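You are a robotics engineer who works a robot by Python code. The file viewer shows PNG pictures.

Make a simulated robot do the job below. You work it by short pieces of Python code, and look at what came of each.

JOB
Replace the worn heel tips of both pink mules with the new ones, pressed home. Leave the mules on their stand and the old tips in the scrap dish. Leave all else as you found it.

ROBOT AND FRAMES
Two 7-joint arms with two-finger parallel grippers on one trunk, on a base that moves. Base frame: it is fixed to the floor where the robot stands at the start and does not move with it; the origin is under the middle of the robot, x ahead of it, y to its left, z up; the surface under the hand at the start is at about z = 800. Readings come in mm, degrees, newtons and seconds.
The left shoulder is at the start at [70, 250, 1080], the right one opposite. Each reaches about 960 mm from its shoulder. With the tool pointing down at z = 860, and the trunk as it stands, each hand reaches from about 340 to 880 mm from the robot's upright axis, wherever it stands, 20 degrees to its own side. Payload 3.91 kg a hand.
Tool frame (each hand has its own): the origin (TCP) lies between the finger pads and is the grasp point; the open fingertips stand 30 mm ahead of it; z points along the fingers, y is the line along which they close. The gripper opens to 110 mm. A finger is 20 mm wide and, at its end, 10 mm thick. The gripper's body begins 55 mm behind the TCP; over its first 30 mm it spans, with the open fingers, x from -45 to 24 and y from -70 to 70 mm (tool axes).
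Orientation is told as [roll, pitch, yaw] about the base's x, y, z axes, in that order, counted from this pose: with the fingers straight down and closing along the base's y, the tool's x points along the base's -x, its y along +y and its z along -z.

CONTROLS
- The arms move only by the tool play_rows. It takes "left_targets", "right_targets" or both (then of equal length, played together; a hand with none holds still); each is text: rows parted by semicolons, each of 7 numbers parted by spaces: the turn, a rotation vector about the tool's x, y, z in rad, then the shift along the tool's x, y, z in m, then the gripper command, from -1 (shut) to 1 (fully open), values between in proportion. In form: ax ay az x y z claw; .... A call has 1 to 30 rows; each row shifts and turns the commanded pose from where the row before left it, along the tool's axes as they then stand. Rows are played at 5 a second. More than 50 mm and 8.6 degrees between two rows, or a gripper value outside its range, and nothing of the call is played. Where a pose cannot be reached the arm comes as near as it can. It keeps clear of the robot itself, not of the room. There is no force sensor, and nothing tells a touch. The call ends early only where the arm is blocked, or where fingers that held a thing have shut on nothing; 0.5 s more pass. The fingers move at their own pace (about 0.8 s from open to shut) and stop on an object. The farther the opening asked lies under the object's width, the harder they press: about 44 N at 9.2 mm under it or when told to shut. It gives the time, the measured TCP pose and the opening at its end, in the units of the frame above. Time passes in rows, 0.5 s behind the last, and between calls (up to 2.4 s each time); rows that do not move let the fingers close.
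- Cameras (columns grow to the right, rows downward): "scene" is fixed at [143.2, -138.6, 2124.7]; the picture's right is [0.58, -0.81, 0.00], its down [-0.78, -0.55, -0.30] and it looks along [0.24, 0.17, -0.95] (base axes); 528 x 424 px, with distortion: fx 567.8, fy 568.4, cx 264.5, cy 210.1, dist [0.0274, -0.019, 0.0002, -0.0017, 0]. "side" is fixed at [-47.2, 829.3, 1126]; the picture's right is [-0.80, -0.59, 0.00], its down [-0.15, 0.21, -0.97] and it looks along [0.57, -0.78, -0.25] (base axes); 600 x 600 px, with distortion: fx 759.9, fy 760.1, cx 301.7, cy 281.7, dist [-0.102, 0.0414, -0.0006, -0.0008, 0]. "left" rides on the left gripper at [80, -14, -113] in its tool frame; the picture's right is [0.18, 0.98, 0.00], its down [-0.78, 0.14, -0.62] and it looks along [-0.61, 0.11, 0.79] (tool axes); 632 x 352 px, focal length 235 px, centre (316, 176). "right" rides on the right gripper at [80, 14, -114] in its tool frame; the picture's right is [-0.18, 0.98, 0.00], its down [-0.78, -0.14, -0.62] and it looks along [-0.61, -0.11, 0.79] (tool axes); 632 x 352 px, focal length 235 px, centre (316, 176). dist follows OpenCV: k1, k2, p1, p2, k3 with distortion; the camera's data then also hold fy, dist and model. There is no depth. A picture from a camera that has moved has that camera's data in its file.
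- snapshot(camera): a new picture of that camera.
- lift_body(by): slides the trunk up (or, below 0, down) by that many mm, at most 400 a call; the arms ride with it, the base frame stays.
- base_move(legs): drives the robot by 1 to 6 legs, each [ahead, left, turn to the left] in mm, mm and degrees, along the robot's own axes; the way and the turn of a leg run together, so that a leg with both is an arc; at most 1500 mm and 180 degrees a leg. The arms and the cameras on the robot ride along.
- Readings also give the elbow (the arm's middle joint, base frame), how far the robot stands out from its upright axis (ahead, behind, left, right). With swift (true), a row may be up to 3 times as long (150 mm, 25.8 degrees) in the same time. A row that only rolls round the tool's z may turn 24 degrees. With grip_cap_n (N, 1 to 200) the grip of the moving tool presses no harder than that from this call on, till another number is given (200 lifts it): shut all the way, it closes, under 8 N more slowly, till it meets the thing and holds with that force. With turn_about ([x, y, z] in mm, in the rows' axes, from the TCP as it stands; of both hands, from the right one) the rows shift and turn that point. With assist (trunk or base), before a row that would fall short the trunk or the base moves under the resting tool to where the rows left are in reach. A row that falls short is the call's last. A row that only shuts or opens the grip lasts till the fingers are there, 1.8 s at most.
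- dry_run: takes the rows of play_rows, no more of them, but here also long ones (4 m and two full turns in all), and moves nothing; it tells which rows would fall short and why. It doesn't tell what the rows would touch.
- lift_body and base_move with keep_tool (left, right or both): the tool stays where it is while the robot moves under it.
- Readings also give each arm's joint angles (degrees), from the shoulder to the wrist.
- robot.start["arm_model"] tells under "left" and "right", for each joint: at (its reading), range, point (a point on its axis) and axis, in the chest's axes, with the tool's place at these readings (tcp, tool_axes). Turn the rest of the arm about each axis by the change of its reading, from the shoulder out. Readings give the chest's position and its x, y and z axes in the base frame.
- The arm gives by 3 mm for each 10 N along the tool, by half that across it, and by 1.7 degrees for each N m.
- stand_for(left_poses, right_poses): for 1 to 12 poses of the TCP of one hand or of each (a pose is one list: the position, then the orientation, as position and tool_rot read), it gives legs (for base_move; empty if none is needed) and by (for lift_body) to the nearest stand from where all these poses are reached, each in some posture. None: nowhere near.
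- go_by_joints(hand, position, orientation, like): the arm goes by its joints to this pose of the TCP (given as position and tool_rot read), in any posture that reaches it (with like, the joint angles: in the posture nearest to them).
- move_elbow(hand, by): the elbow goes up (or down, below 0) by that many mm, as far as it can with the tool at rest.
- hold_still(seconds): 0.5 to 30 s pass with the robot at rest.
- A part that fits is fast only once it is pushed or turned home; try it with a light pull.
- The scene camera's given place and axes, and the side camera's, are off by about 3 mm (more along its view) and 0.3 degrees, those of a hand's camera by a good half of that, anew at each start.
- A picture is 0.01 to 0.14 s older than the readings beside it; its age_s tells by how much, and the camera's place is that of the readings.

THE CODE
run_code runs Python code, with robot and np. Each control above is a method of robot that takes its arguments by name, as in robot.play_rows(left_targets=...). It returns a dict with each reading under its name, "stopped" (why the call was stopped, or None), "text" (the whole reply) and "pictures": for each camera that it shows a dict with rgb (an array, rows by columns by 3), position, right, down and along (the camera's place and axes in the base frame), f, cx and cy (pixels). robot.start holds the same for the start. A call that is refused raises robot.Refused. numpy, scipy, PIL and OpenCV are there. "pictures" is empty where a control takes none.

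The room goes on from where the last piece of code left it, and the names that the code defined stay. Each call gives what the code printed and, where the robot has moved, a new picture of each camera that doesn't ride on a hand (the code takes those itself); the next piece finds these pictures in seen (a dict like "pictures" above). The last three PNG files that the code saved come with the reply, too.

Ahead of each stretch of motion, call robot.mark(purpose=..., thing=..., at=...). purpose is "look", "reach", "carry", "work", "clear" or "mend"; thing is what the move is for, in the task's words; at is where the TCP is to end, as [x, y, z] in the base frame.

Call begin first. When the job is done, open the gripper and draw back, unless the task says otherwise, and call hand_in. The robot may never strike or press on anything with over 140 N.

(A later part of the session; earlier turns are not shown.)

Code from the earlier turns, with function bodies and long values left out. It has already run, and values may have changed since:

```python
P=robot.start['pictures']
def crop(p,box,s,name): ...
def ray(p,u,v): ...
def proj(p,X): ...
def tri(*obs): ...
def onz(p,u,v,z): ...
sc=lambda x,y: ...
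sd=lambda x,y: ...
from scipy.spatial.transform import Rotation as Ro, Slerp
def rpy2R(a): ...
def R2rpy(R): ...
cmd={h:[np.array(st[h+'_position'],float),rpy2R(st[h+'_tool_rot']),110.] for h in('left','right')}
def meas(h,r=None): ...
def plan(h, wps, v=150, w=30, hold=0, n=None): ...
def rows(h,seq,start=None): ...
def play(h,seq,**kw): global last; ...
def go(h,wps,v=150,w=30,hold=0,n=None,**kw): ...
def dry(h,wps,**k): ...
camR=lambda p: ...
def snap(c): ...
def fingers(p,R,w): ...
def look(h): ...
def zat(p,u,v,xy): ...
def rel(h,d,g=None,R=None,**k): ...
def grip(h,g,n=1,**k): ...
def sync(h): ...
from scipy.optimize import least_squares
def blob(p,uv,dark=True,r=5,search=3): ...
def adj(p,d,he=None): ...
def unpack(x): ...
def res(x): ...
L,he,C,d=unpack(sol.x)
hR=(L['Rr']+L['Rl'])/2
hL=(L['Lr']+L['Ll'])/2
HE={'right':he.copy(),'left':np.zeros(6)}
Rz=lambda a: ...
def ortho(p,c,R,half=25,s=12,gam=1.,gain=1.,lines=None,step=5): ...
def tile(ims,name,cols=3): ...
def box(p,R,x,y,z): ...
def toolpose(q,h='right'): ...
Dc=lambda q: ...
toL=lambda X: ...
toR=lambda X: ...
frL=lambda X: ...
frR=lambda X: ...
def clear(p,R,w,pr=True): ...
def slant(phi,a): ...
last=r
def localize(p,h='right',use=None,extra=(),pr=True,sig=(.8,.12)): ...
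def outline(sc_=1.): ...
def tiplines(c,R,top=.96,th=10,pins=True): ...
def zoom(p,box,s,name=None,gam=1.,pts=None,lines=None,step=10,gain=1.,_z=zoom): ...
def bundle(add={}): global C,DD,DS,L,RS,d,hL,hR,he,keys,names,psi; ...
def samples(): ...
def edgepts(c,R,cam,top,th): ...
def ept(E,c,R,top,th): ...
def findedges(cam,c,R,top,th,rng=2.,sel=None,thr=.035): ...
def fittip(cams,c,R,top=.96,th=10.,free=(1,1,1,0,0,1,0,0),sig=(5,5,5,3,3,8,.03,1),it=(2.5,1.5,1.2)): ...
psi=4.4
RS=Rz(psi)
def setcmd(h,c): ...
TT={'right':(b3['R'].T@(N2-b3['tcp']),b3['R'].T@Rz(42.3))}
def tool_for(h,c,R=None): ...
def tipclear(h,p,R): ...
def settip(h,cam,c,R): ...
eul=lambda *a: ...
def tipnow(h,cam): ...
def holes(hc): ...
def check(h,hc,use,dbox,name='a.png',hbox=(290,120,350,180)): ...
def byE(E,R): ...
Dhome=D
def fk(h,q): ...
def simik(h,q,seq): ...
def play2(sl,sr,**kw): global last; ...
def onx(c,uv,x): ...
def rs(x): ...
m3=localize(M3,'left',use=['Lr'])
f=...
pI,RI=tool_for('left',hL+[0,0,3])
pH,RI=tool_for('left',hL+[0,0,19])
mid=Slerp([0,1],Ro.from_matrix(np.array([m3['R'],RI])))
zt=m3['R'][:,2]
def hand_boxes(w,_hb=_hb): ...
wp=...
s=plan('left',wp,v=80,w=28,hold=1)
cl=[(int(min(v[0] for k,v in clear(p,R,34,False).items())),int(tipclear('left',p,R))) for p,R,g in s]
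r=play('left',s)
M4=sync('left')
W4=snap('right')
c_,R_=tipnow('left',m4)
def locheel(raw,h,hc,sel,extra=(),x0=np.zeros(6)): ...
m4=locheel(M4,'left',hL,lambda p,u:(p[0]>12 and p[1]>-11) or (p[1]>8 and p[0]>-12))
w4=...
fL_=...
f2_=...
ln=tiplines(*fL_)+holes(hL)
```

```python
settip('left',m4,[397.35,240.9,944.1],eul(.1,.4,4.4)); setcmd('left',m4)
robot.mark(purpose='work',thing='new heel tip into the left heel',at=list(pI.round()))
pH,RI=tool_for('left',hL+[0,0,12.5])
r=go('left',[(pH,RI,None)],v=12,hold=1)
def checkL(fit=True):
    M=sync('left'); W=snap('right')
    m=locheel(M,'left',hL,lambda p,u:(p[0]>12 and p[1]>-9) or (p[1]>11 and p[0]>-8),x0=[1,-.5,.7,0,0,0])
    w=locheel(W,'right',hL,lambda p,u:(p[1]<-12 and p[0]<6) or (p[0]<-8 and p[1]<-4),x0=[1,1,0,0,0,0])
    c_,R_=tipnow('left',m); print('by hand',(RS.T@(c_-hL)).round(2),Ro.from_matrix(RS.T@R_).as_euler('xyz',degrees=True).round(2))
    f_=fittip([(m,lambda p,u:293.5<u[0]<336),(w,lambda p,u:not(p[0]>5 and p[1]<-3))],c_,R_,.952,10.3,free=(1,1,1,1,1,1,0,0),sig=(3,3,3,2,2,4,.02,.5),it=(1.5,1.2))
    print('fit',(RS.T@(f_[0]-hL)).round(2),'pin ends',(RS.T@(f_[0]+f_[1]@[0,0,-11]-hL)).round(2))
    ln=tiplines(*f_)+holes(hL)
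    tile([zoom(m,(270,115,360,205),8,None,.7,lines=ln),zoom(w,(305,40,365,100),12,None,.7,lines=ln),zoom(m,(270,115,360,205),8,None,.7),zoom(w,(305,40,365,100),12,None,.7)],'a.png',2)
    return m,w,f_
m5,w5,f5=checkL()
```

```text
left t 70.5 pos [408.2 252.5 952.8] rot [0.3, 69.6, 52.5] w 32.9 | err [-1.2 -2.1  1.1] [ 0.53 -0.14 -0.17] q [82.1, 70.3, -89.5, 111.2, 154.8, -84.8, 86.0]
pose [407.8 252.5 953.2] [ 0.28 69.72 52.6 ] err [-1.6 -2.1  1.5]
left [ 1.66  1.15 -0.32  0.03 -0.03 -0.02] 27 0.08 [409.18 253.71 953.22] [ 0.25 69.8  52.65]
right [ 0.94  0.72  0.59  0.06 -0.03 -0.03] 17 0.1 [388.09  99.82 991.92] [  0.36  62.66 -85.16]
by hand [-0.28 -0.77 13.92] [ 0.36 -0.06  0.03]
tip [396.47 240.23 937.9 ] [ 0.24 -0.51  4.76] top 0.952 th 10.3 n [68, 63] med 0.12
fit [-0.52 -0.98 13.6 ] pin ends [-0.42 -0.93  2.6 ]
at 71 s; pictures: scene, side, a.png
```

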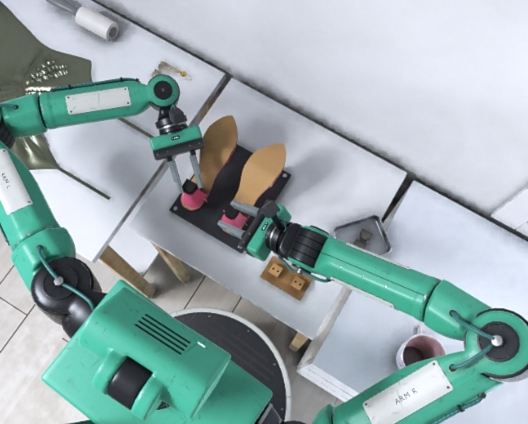

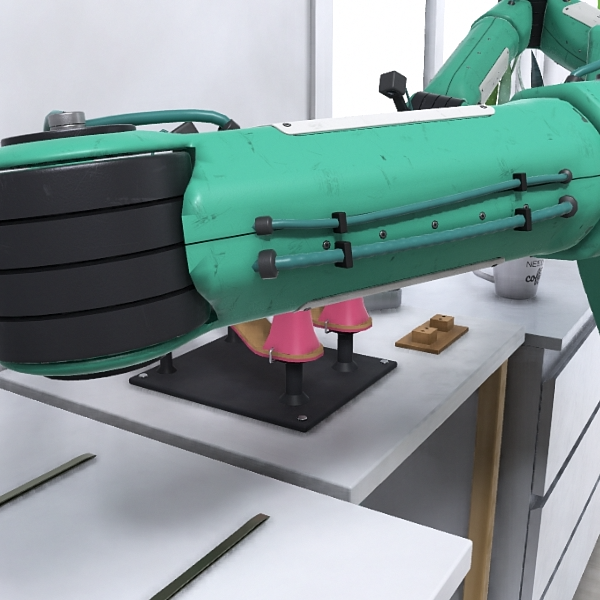

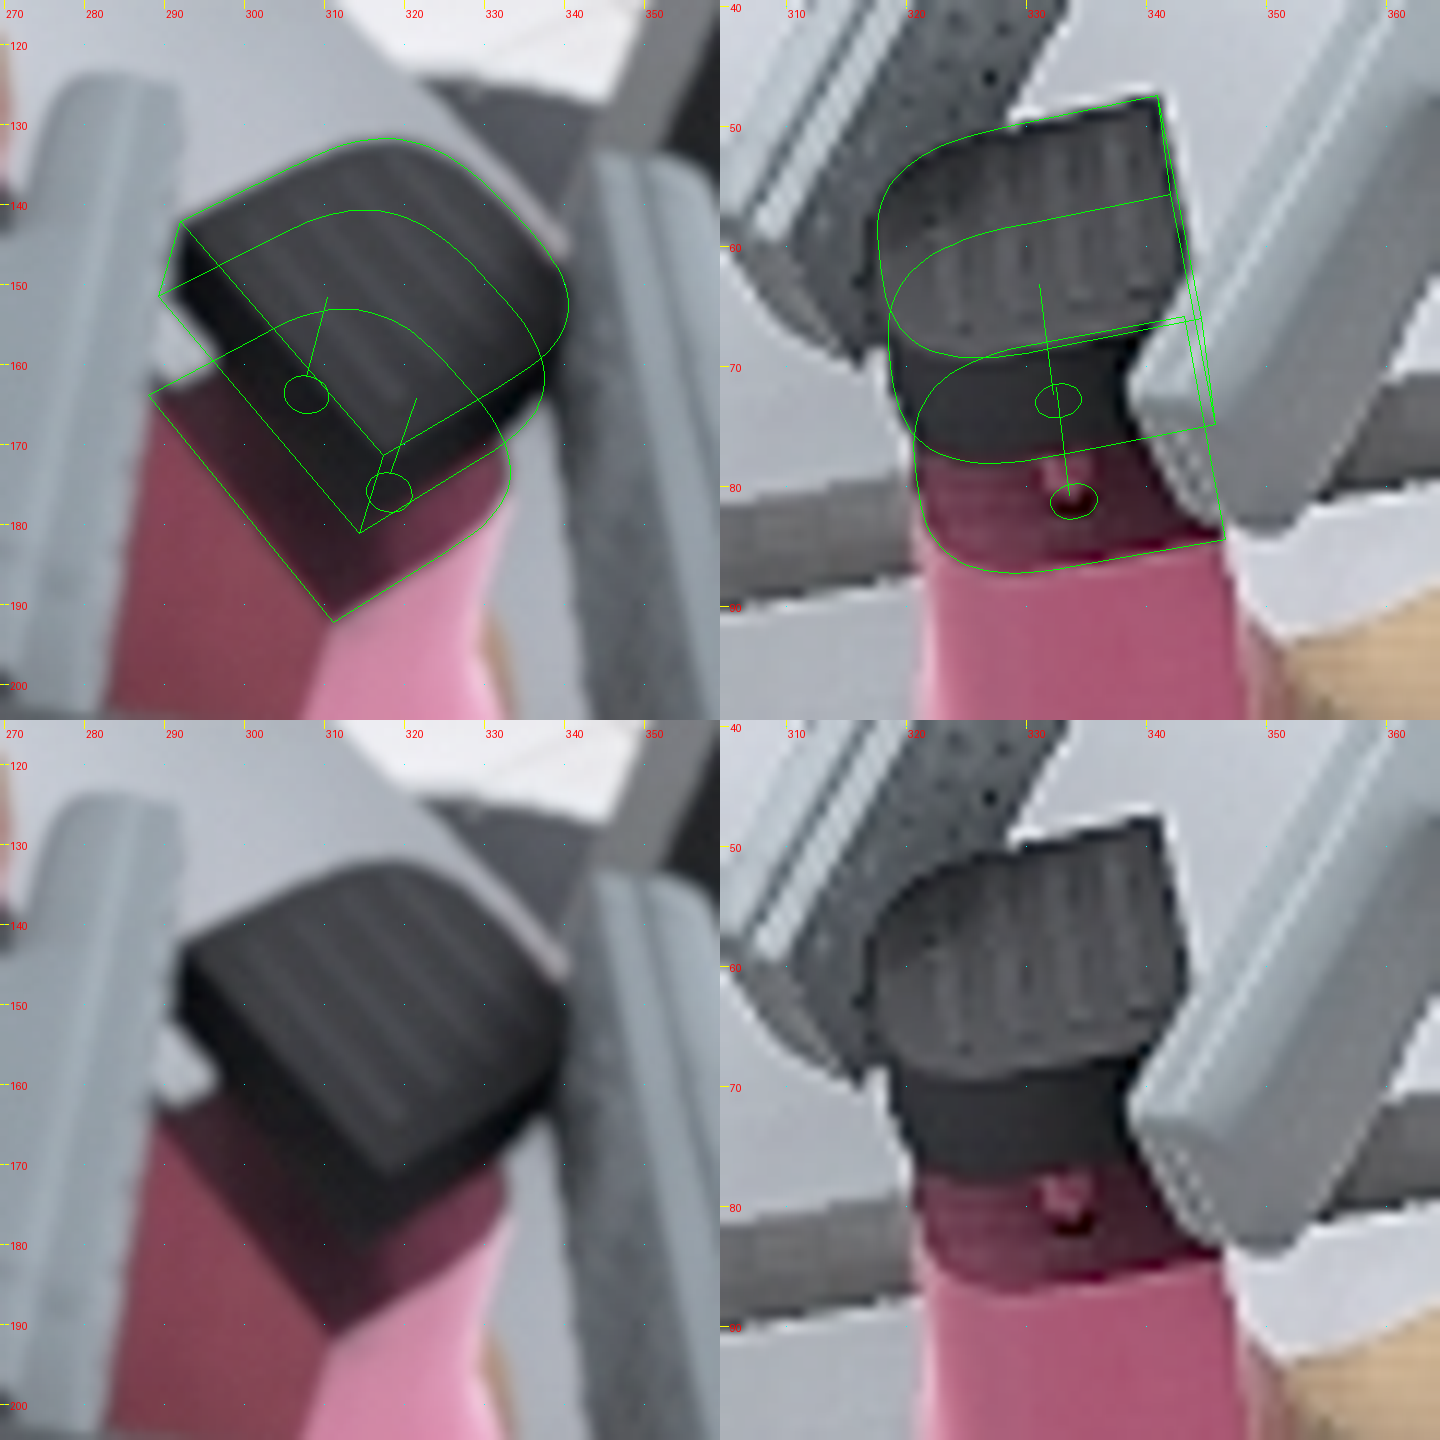

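```python
setcmd('left',m5); p=m5['tcp']+RS@[.35,.8,0]
s=[(p+[0,0,-.4],m5['R'],0),(p+[0,0,-1],m5['R'],0),(p+[0,0,-2],m5['R'],0),(p+[0,0,-3.3],m5['R'],0),(p+[0,0,-4.7],m5['R'],0),(p+[0,0,-6],m5['R'],0)]
r=play('left',s)
m6,w6,f6=checkL()
```

```text
left t 72.0 pos [407.6 253.1 947. ] rot [0.2, 69.8, 52.7] w 32.9 | err [-1.9 -1.4 -0.2] [-0.01 -0.01  0.09] q [81.5, 70.2, -89.7, 110.8, 154.6, -84.9, 85.3]
pose [408.1 254.  947.2] [ 0.23 69.88 52.69] err [-1.4 -0.5 -0. ]
left [ 0.88 -0.16 -0.08 -0.   -0.03 -0.  ] 27 0.1 [409.47 254.74 947.25] [ 0.2  69.94 52.62]
right [ 0.95  0.6   0.52  0.05 -0.03 -0.03] 17 0.09 [388.04  99.43 991.94] [  0.4   62.67 -85.12]
by hand [0.07 0.21 7.99] [0.24 0.02 0.05]
tip [396.94 241.56 932.35] [ 0.41 -0.33  4.61] top 0.952 th 10.3 n [64, 62] med 0.13
fit [0.05 0.31 8.05] pin ends [ 0.11  0.39 -2.95]
at 72 s; pictures: scene, side, a.png
```

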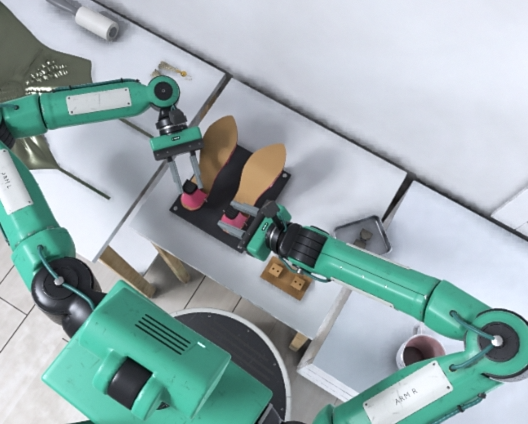

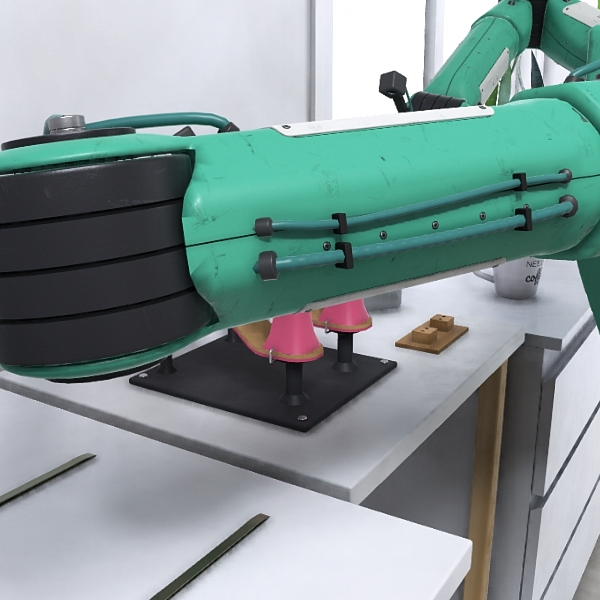

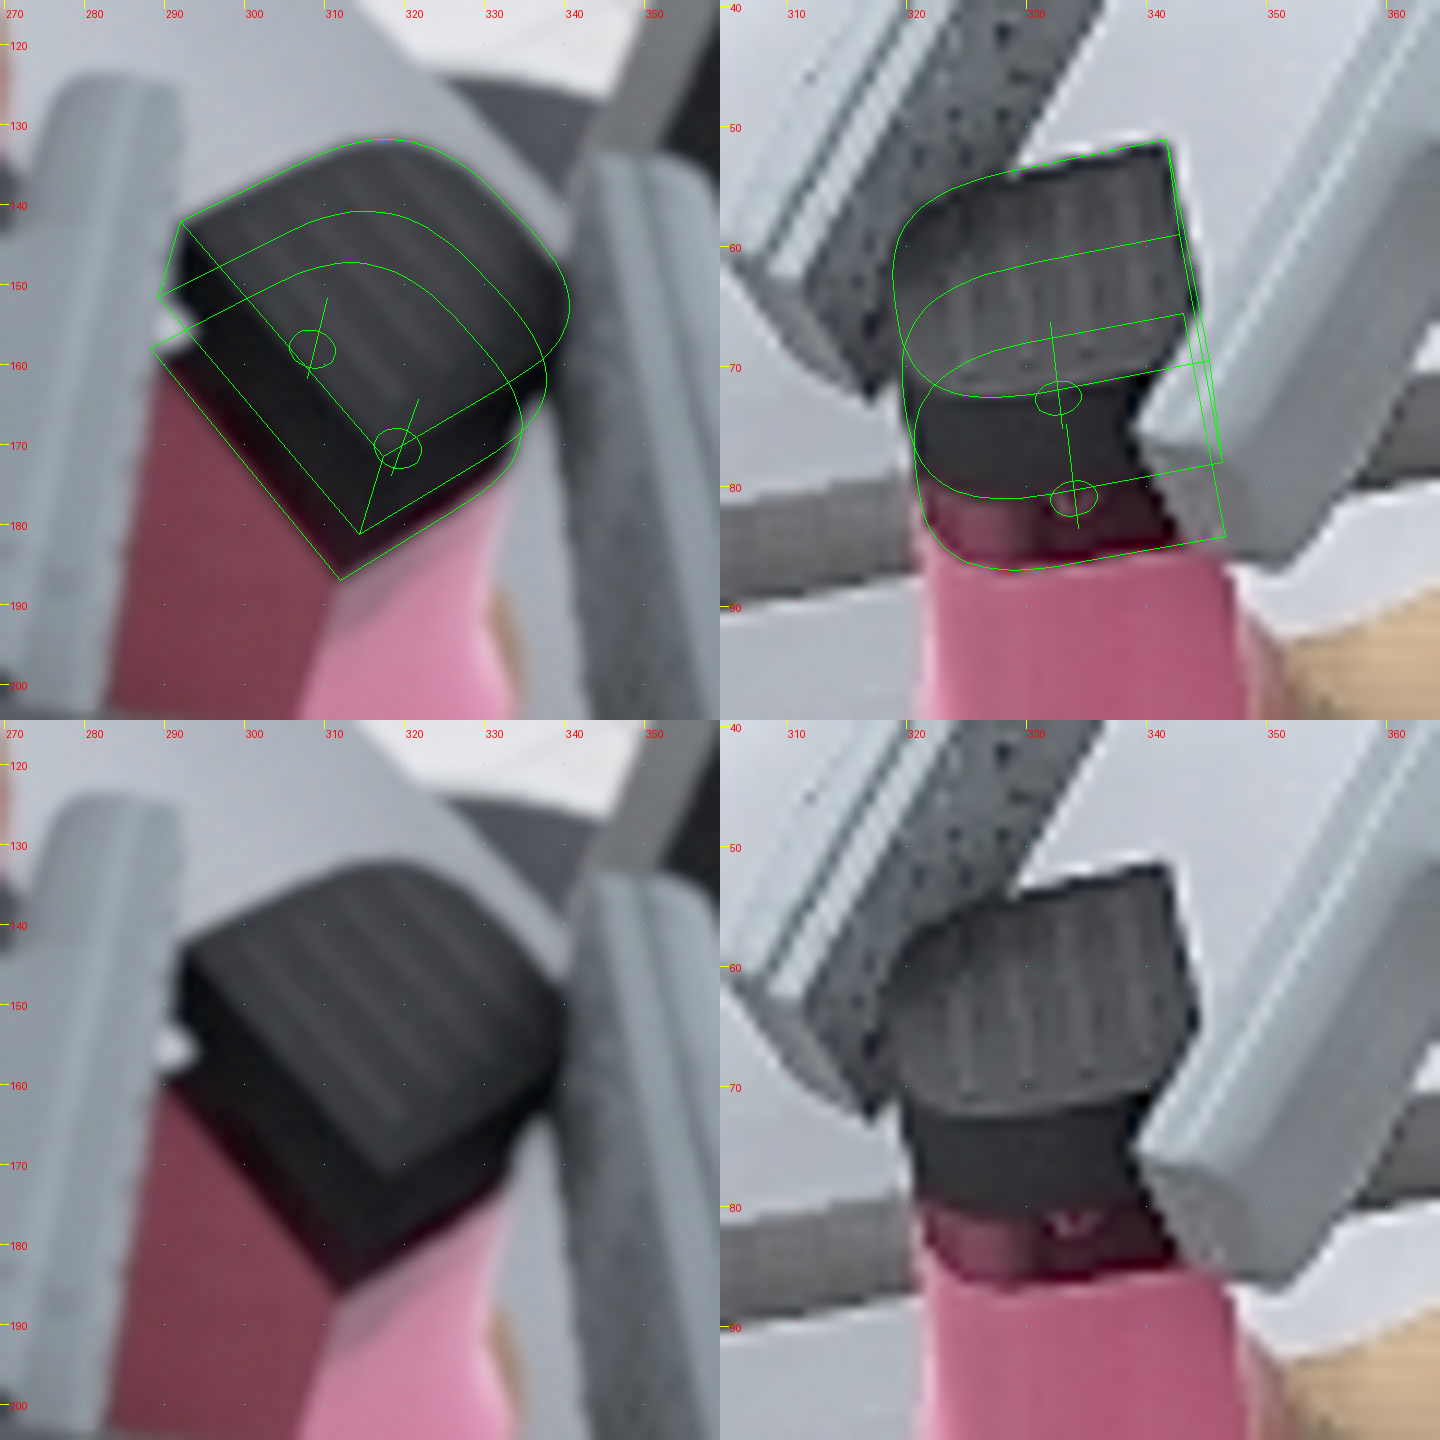

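```python
setcmd('left',m6)
r=go('left',[(m6['tcp']+[0,-.1,-6.5],None,None)],v=8,hold=1)
m7,w7,f7=checkL()
```

```text
left t 73.5 pos [407.4 254.  944.3] rot [-0.7, 70.1, 51.4] w 32.9 | err [-2.1 -0.6  3.5] [-0.32 -0.14 -0.38] q [80.9, 70.0, -89.6, 110.5, 154.4, -84.9, 84.5]
pose [407.9 254.4 943.5] [-0.75 70.17 51.38] err [-1.6 -0.3  2.7]
left [ 0.71 -0.34 -0.04 -0.01 -0.02  0.01] 27 0.08 [409.13 254.38 942.6 ] [-0.86 70.22 51.32]
right [ 0.97  0.65  0.53  0.06 -0.03 -0.03] 17 0.11 [387.61  99.59 991.76] [  0.45  62.67 -85.08]
by hand [-0.34 -0.17  3.41] [-0.21 -0.05 -0.26]
tip [397.   241.6  928.46] [ 0.24 -0.91  4.1 ] top 0.952 th 10.3 n [56, 61] med 0.12
fit [0.12 0.35 4.16] pin ends [ 0.29  0.39 -6.84]
at 74 s; pictures: scene, side, a.png
```

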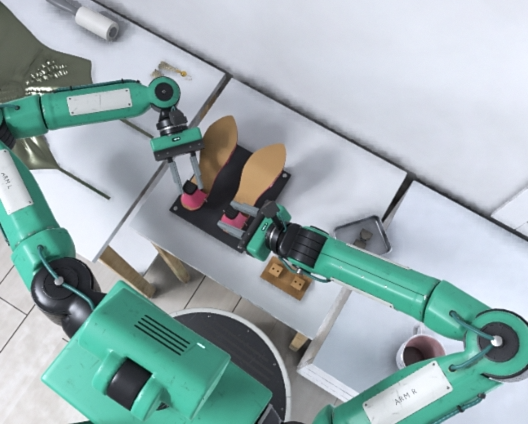

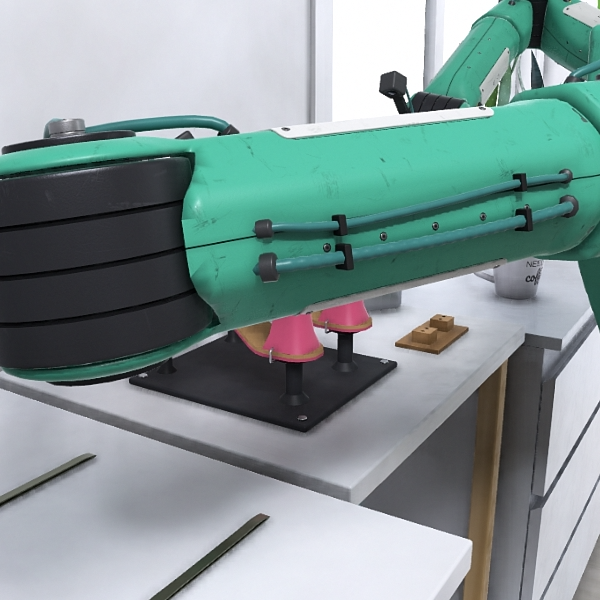

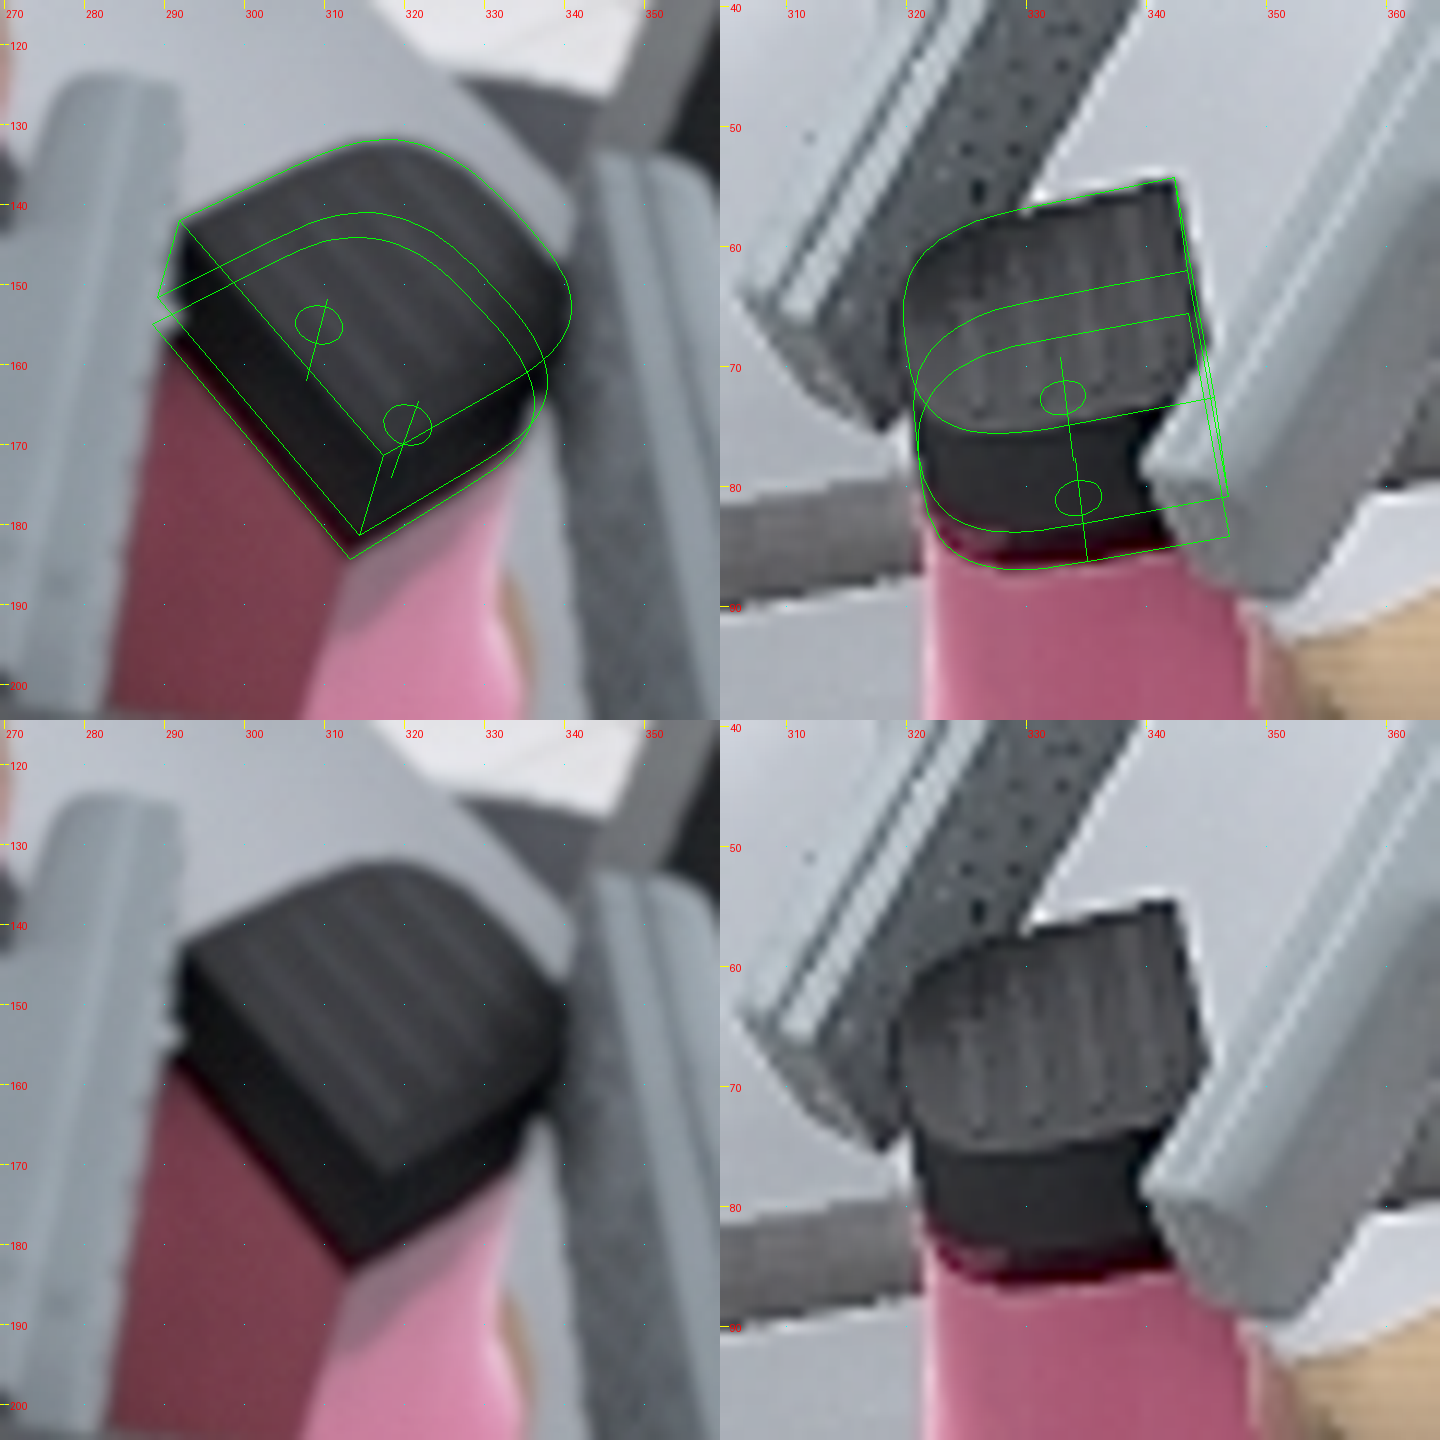

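```python
setcmd('left',m7)
RPL=rpy2R([0,0,psi]); sl_=Slerp([0,1],Ro.from_matrix(np.array([m7['R'],RPL]))); R1=sl_(.1).as_matrix(); R2=sl_(.75).as_matrix()
cL_=hL+RS@[-.3,0,0]; E0=m7['tcp']+30*m7['R'][:,2]
wp=[(byE([E0[0],E0[1],hL[2]+36],R1),R1,45),(byE(cL_+[0,0,36],R2),R2,0),(byE(cL_+[0,0,22],RPL),RPL,0)]
cmd['left'][2]=45
sim=simik('left',last['left_joint angles'],plan('left',wp,v=45,w=30))
for x in sim[::3]+sim[-1:]: print(x)
dry('left',wp+[(byE(cL_+[0,0,-2],RPL),RPL,0)])
assert min(x[1][2] for x in sim)>1000
cmd['left'][0]=m7['tcp']+[0,0,-2]
robot.mark(purpose='clear',thing='new heel tip on the left mule',at=list(m7['tcp'].round()))
r=play('left',[(m7['tcp'],m7['R'],0),(m7['tcp'],m7['R'],45)])
assert r['left_width']>41
robot.mark(purpose='reach',thing='top of the new heel tip on the left mule',at=list(wp[-1][0].round()))
r=go('left',wp,v=45,w=30,hold=1); print(r['left_elbow'])
M8=sync('left'); m8=localize(M8,'left',use=['sL','sR','h1','h2','h3','h4']); D=Dc(snap('side')); W=snap('right')
print('end rel',RS.T@(m8['tcp']+30*m8['R'][:,2]-hL))
tile([zoom(m8,(270,90,360,180),6,None,.7),zoom(W,(300,30,370,100),8,None,.7),zoom(D,(255,240,325,310),8,None,.8)],'a.png',3)
```

```text
(array([ 80.,  69., -90., 110., 155., -85.,  84.]), array([ 226.,  618., 1056.]))
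(array([ 83.,  69., -88., 110., 153., -87.,  85.]), array([ 230.,  617., 1064.]))
(array([ 88.,  67., -87., 112., 146., -90.,  85.]), array([ 241.,  612., 1076.]))
(array([ 92.,  65., -85., 116., 135., -93.,  83.]), array([ 255.,  605., 1091.]))
(array([ 96.,  63., -84., 121., 124., -95.,  81.]), array([ 265.,  599., 1105.]))
(array([ 99.,  62., -84., 128., 112., -96.,  79.]), array([ 273.,  593., 1116.]))
(array([100.,  61., -85., 134., 104., -96.,  79.]), array([ 278.,  590., 1120.]))
(array([100.,  61., -85., 134., 103., -96.,  79.]), array([ 278.,  589., 1120.]))
every row is in reach
left t 74.3 pos [408.2 254.3 941.5] rot [-1.2, 69.6, 50.9] w 44.9 | err [-0.9 -0.1 -1.1] [ 0.41 -0.48 -0.11] q [80.8, 70.1, -89.6, 110.7, 154.0, -84.8, 84.3]
left t 78.7 pos [395.9 240.7 976.8] rot [0.5, -0.4, 4.5] w 0.0 | err [-0.7 -0.5  0.5] [ 0.53 -0.36  0.1 ] q [101.0, 60.5, -85.1, 135.1, 103.5, -96.9, 80.1]
[281.6, 588.5, 1121.8]
pose [395.7 240.8 976.5] [ 0.59 -0.28  4.5 ] err [-0.9 -0.5  0.2]
loc [ 0.68 -0.66  0.03 -0.05 -0.06 -0.15] {'sR': [0.0, -0.2], 'sL': [-0.2, 0.3]} 
 tcp [396.45 239.88 976.3 ] [ 0.63 -0.22  4.36]
end rel [-0.44988197 -0.99632732 21.99948565]
at 79 s; pictures: scene, side, a.png
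```

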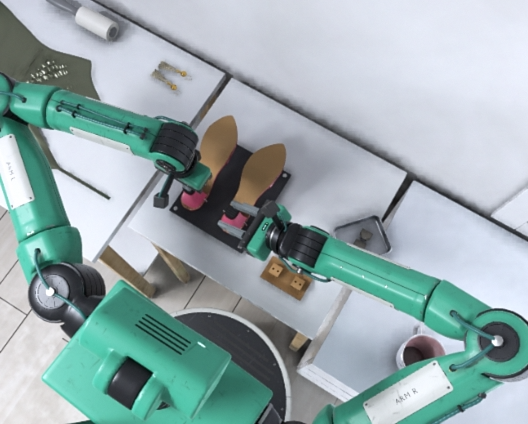

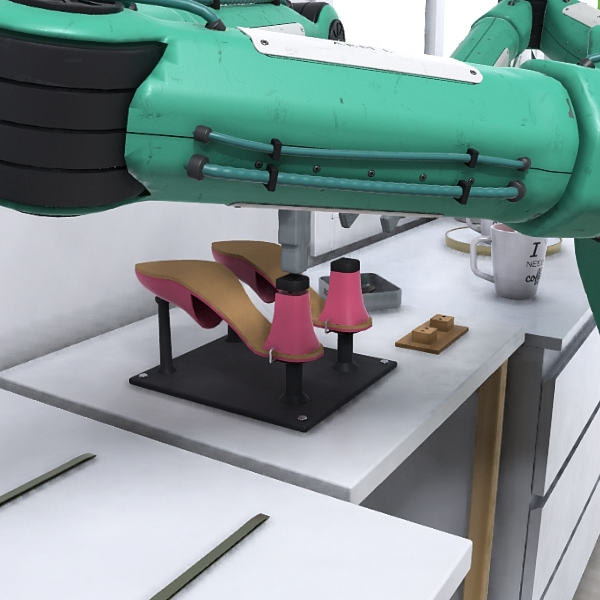

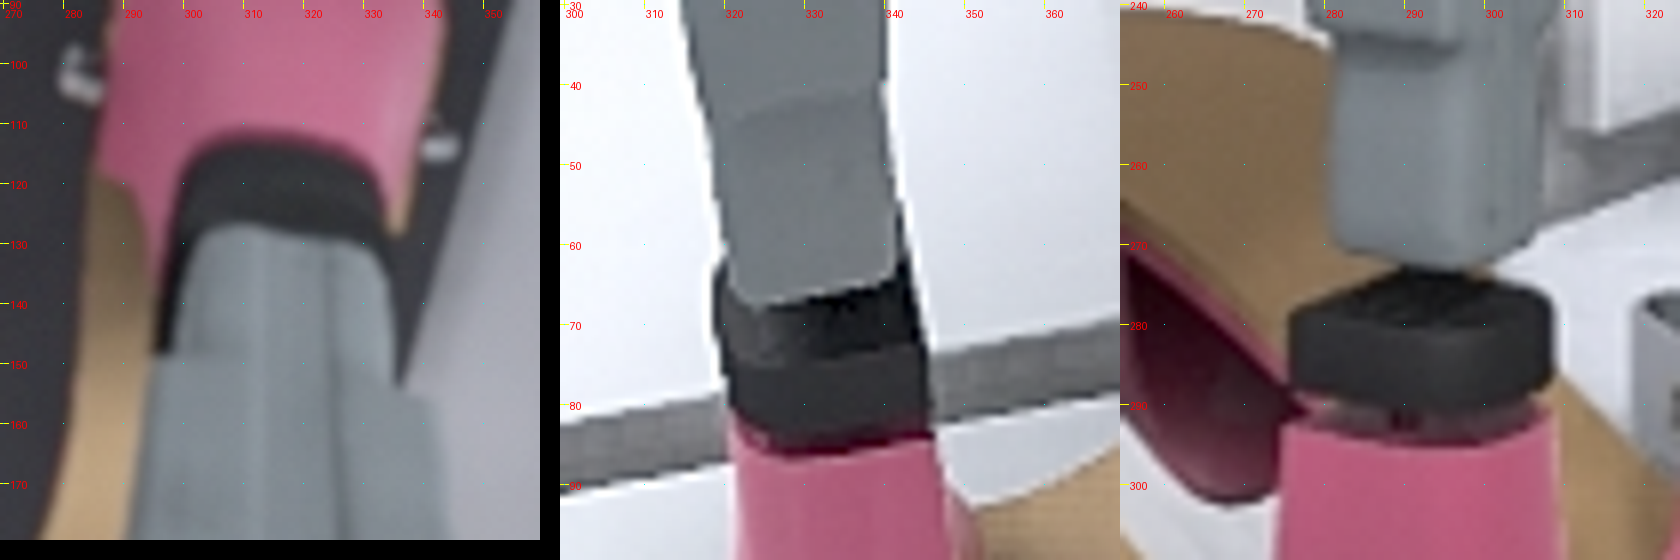

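```python
setcmd('left',m8)
robot.mark(purpose='work',thing='press the new heel tip home on the left mule',at=[397,241,965])
r=go('left',[(byE(hL+RS@[0,0,15],RPL),RPL,0),(byE(hL+RS@[0,0,-2],RPL),RPL,0)],v=15,hold=2)
m9=localize(snap('left'),'left',use=['sL','sR']); D=Dc(snap('side')); W=snap('right'); DhomeL=D
print('end rel',RS.T@(m9['tcp']+30*m9['R'][:,2]-hL))
tile([zoom(W,(300,30,370,100),10,None,.7),zoom(D,(255,240,325,310),10,None,.8)],'a.png',3)
```

```text
left t 81.4 pos [397.  242.7 964.7] rot [-0.1, -0.3, 4.7] w 0.0 | err [ 0.1  1.5 12.4] [-0.08 -0.31  0.3 ] q [99.2, 61.3, -85.5, 135.1, 101.7, -95.5, 79.2]
loc [ 0.7  -0.19  1.05 -0.03 -0.08 -0.1 ] {'sR': [-0.1, -0.1], 'sL': [0.1, 0.5]} 
 tcp [397.25 241.15 964.95] [-0.09 -0.09  4.52]
end rel [ 0.37636465 -0.17352343 10.65004419]
at 81 s; pictures: scene, side, a.png
```

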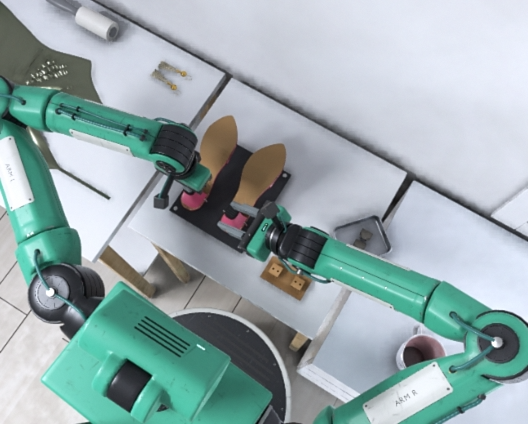

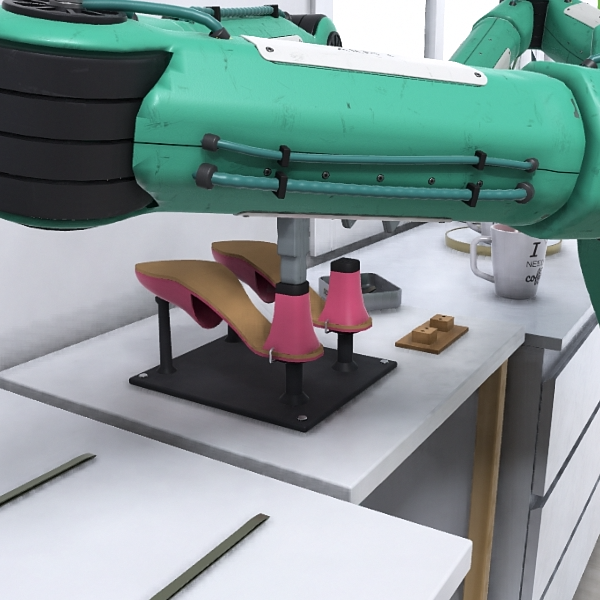

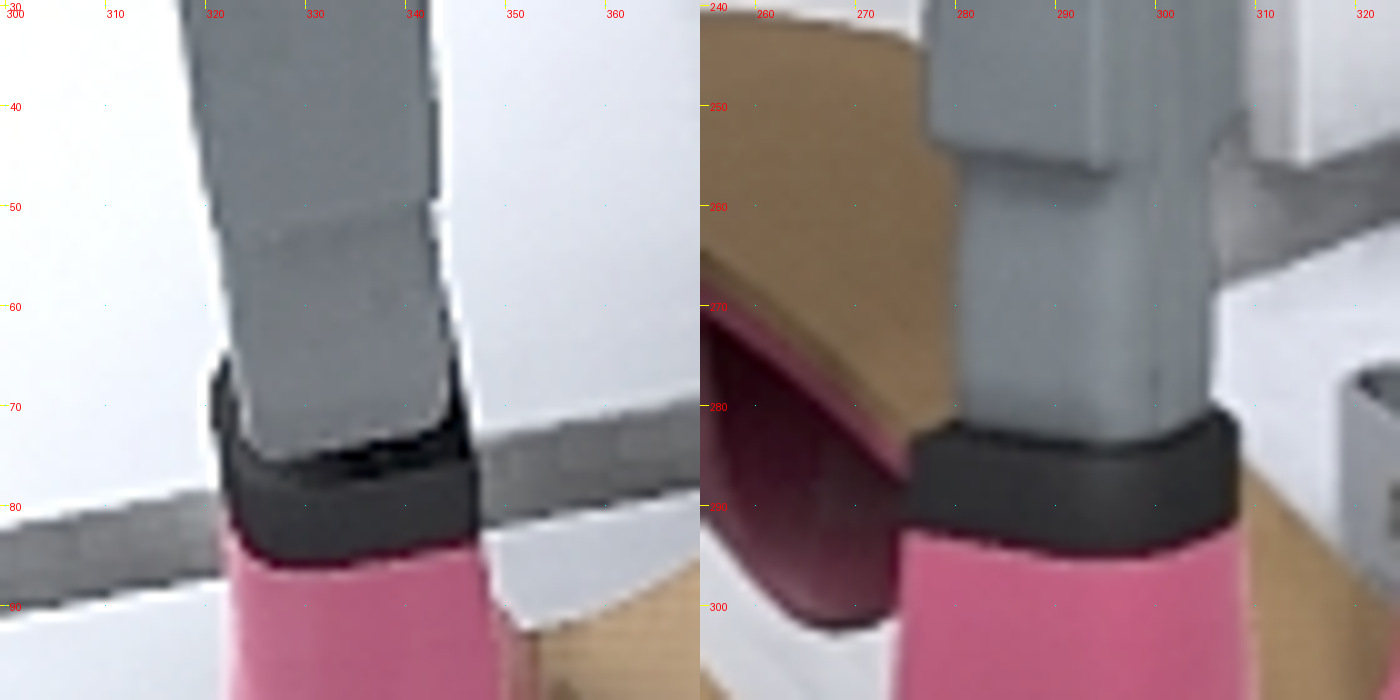

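```python
robot.mark(purpose='work',thing='light pull on the new heel tip of the left mule',at=[397,241,959])
s=plan('left',[(byE(hL+RS@[0,0,15],RPL),RPL,0)],v=30,hold=1)
r=play('left',s+[(s[-1][0],s[-1][1],40)])
assert r['left_width']>36
s=plan('left',[(byE(hL+RS@[0,0,2.3],RPL),RPL,40)],v=25,hold=1)
r=play('left',s+[(s[-1][0],s[-1][1],21.5)])
Ba=localize(snap('left'),'left',use=['sL','sR']); Da=Dc(snap('side')); print('end rel',RS.T@(Ba['tcp']+30*Ba['R'][:,2]-hL))
r=go('left',[(cmd['left'][0]+[0,0,3],None,None)],v=8,hold=1)
Bb=localize(snap('left'),'left',use=['sL','sR']); D=Dc(snap('side')); print('end rel',RS.T@(Bb['tcp']+30*Bb['R'][:,2]-hL))
tile([zoom(Da,(255,240,325,310),10,None,.8),zoom(D,(255,240,325,310),10,None,.8)],'a.png',2)
```

```text
left t 82.9 pos [394.3 242.6 968.5] rot [-0.2, 0.0, 4.6] w 39.9 | err [-2.6  1.4 -0.8] [-0.2  -0.02  0.2 ] q [100.9, 61.3, -86.3, 135.2, 102.9, -95.4, 79.3]
left t 84.9 pos [396.  239.8 956. ] rot [-0.2, -0.1, 4.6] w 26.9 | err [-0.9 -1.4 -0.6] [-0.19 -0.12  0.2 ] q [99.4, 61.4, -87.0, 135.7, 100.9, -94.3, 79.4]
loc [ 0.28 -0.63 -0.15 -0.04 -0.02 -0.08] {'sR': [0.0, -0.1], 'sL': [-0.2, 0.1]} 
 tcp [397.3  240.81 957.23] [-0.22  0.05  4.45]
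end rel [ 0.33221452 -0.57700544  2.92550231]
left t 85.8 pos [396.1 239.8 956. ] rot [-0.2, 0.0, 4.6] w 26.9 | err [-0.8 -1.4 -3.6] [-0.2  -0.02  0.2 ] q [99.4, 61.3, -87.0, 135.6, 101.1, -94.4, 79.4]
loc [ 0.67 -0.62  0.29 -0.05 -0.06 -0.14] {'sR': [-0.0, -0.2], 'sL': [-0.1, 0.3]} 
 tcp [397.22 240.58 956.63] [-0.27  0.14  4.43]
end rel [ 0.18419987 -0.82921227  2.32589082]
at 86 s; pictures: scene, side, a.png
```

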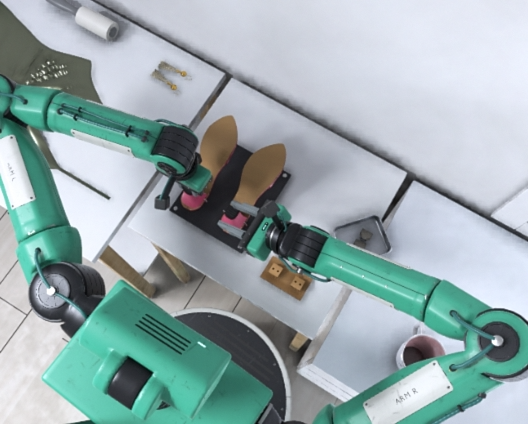

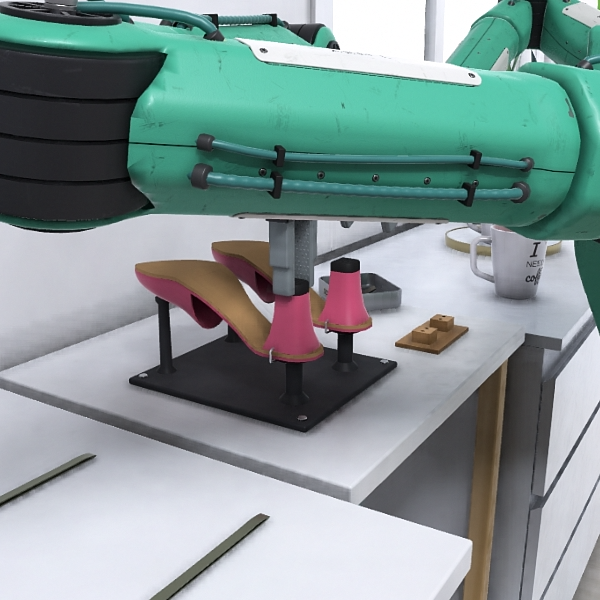

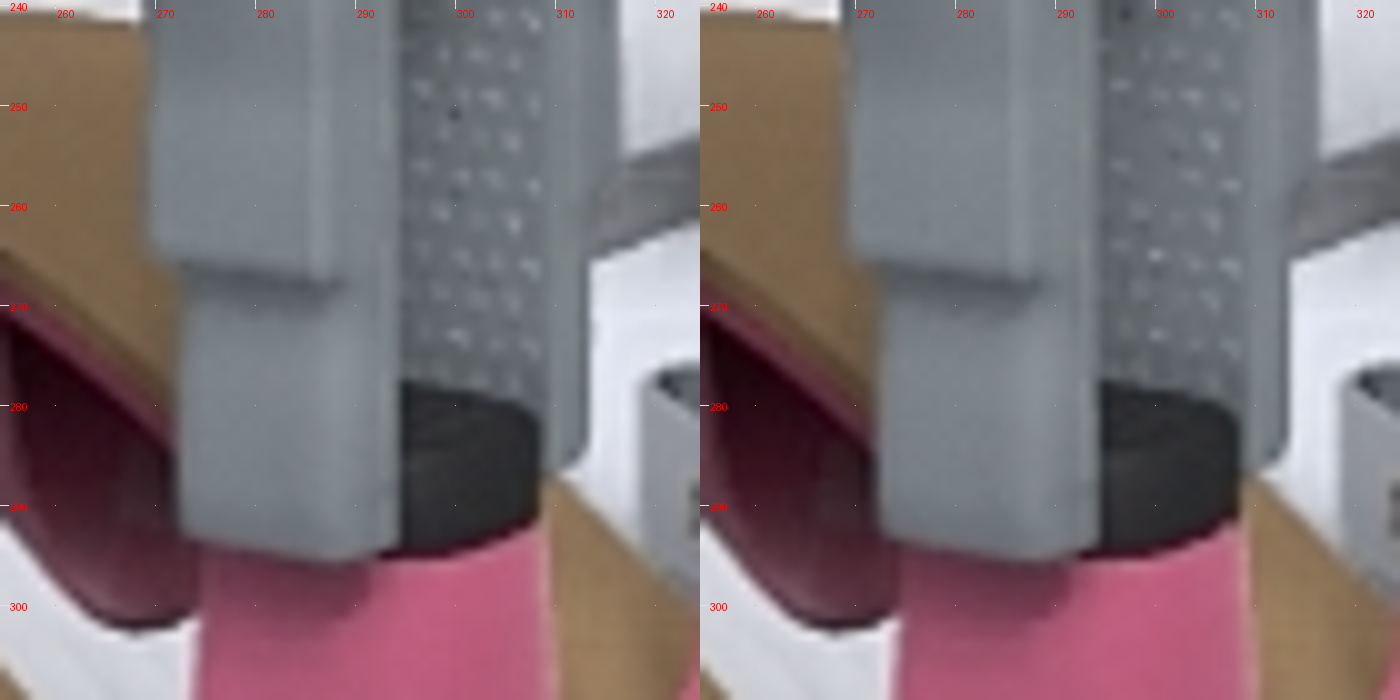

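```python
robot.mark(purpose='clear',thing='mules with their new heel tips',at=[440,340,1070])
p=cmd['left'][0]+[0,0,-2.5]
r=play('left',[(p,RPL,45)]*2)
assert r['left_width']>40
sync('right')
sl=plan('left',[(p+[0,0,35],None,60),([440,340,1070],None,110)],n=10); sr=plan('right',[(cmd['right'][0]+[45,-30,60],None,110)],n=10)
print(simik('left',r['left_joint angles'],sl)[-1],simik('right',r['right_joint angles'],sr)[-1])
r=play2(sl,sr)
D=Dc(snap('side')); Sx=snap('scene'); W=snap('right')
for hc in(hR,hL):
    f=fittip([(D,None)],hc,RS,.96,10.3,free=(0,0,1,0,0,0,0,0)); print('gap',(f[0]-hc)[2].round(2))
tile([zoom(D,(260,245,380,315),10,None,.8),zoom(Dhome,(260,245,380,315),10,None,.8)],'a.png',1)
tile([zoom(P['scene'],(130,40,470,400),2.3,step=50),zoom(Sx,(130,40,470,400),2.3,step=50)],'b.png')
zoom(W,(0,0,632,352),2.5,'c.png',.8,step=50)
```

```text
left t 86.5 pos [396.3 240.  956.3] rot [0.0, -0.5, 4.6] w 44.9 | err [-0.6 -1.2 -0.8] [ 0.04 -0.5   0.2 ] q [99.4, 61.2, -87.0, 135.7, 100.7, -94.5, 79.6]
pose [387.9 100.4 991.2] [  0.3   62.74 -85.29] err [ 1.3  0.  -1.3]
(array([ 108.,   69.,  -81.,  120.,  109., -109.,   59.]), array([ 225.,  615., 1135.])) (array([102.,  35., -94., 122., -63.,  26., -20.]), array([ 400., -466., 1149.]))
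left [436.3, 339.3, 1069.1] [-0.1, -0.3, 4.5] 107.9 [107.2, 69.1, -79.2, 121.2, 109.6, -108.9, 60.6] [224.5, 615.7, 1134.3]
right [431.0, 70.0, 1052.1] [0.1, 62.9, -85.5] 107.4 [106.6, 35.5, -98.2, 122.9, -57.8, 22.8, -22.8] [394.2, -465.0, 1172.1]
tip [405.2  131.59 924.11] [0.  0.  4.4] top 0.96 th 10.3 n [73] med 0.1
gap -0.19
tip [396.91 241.25 924.1 ] [0.  0.  4.4] top 0.96 th 10.3 n [79] med 0.1
gap -0.2
at 89 s; pictures: scene, side, a.png, b.png, c.png
```

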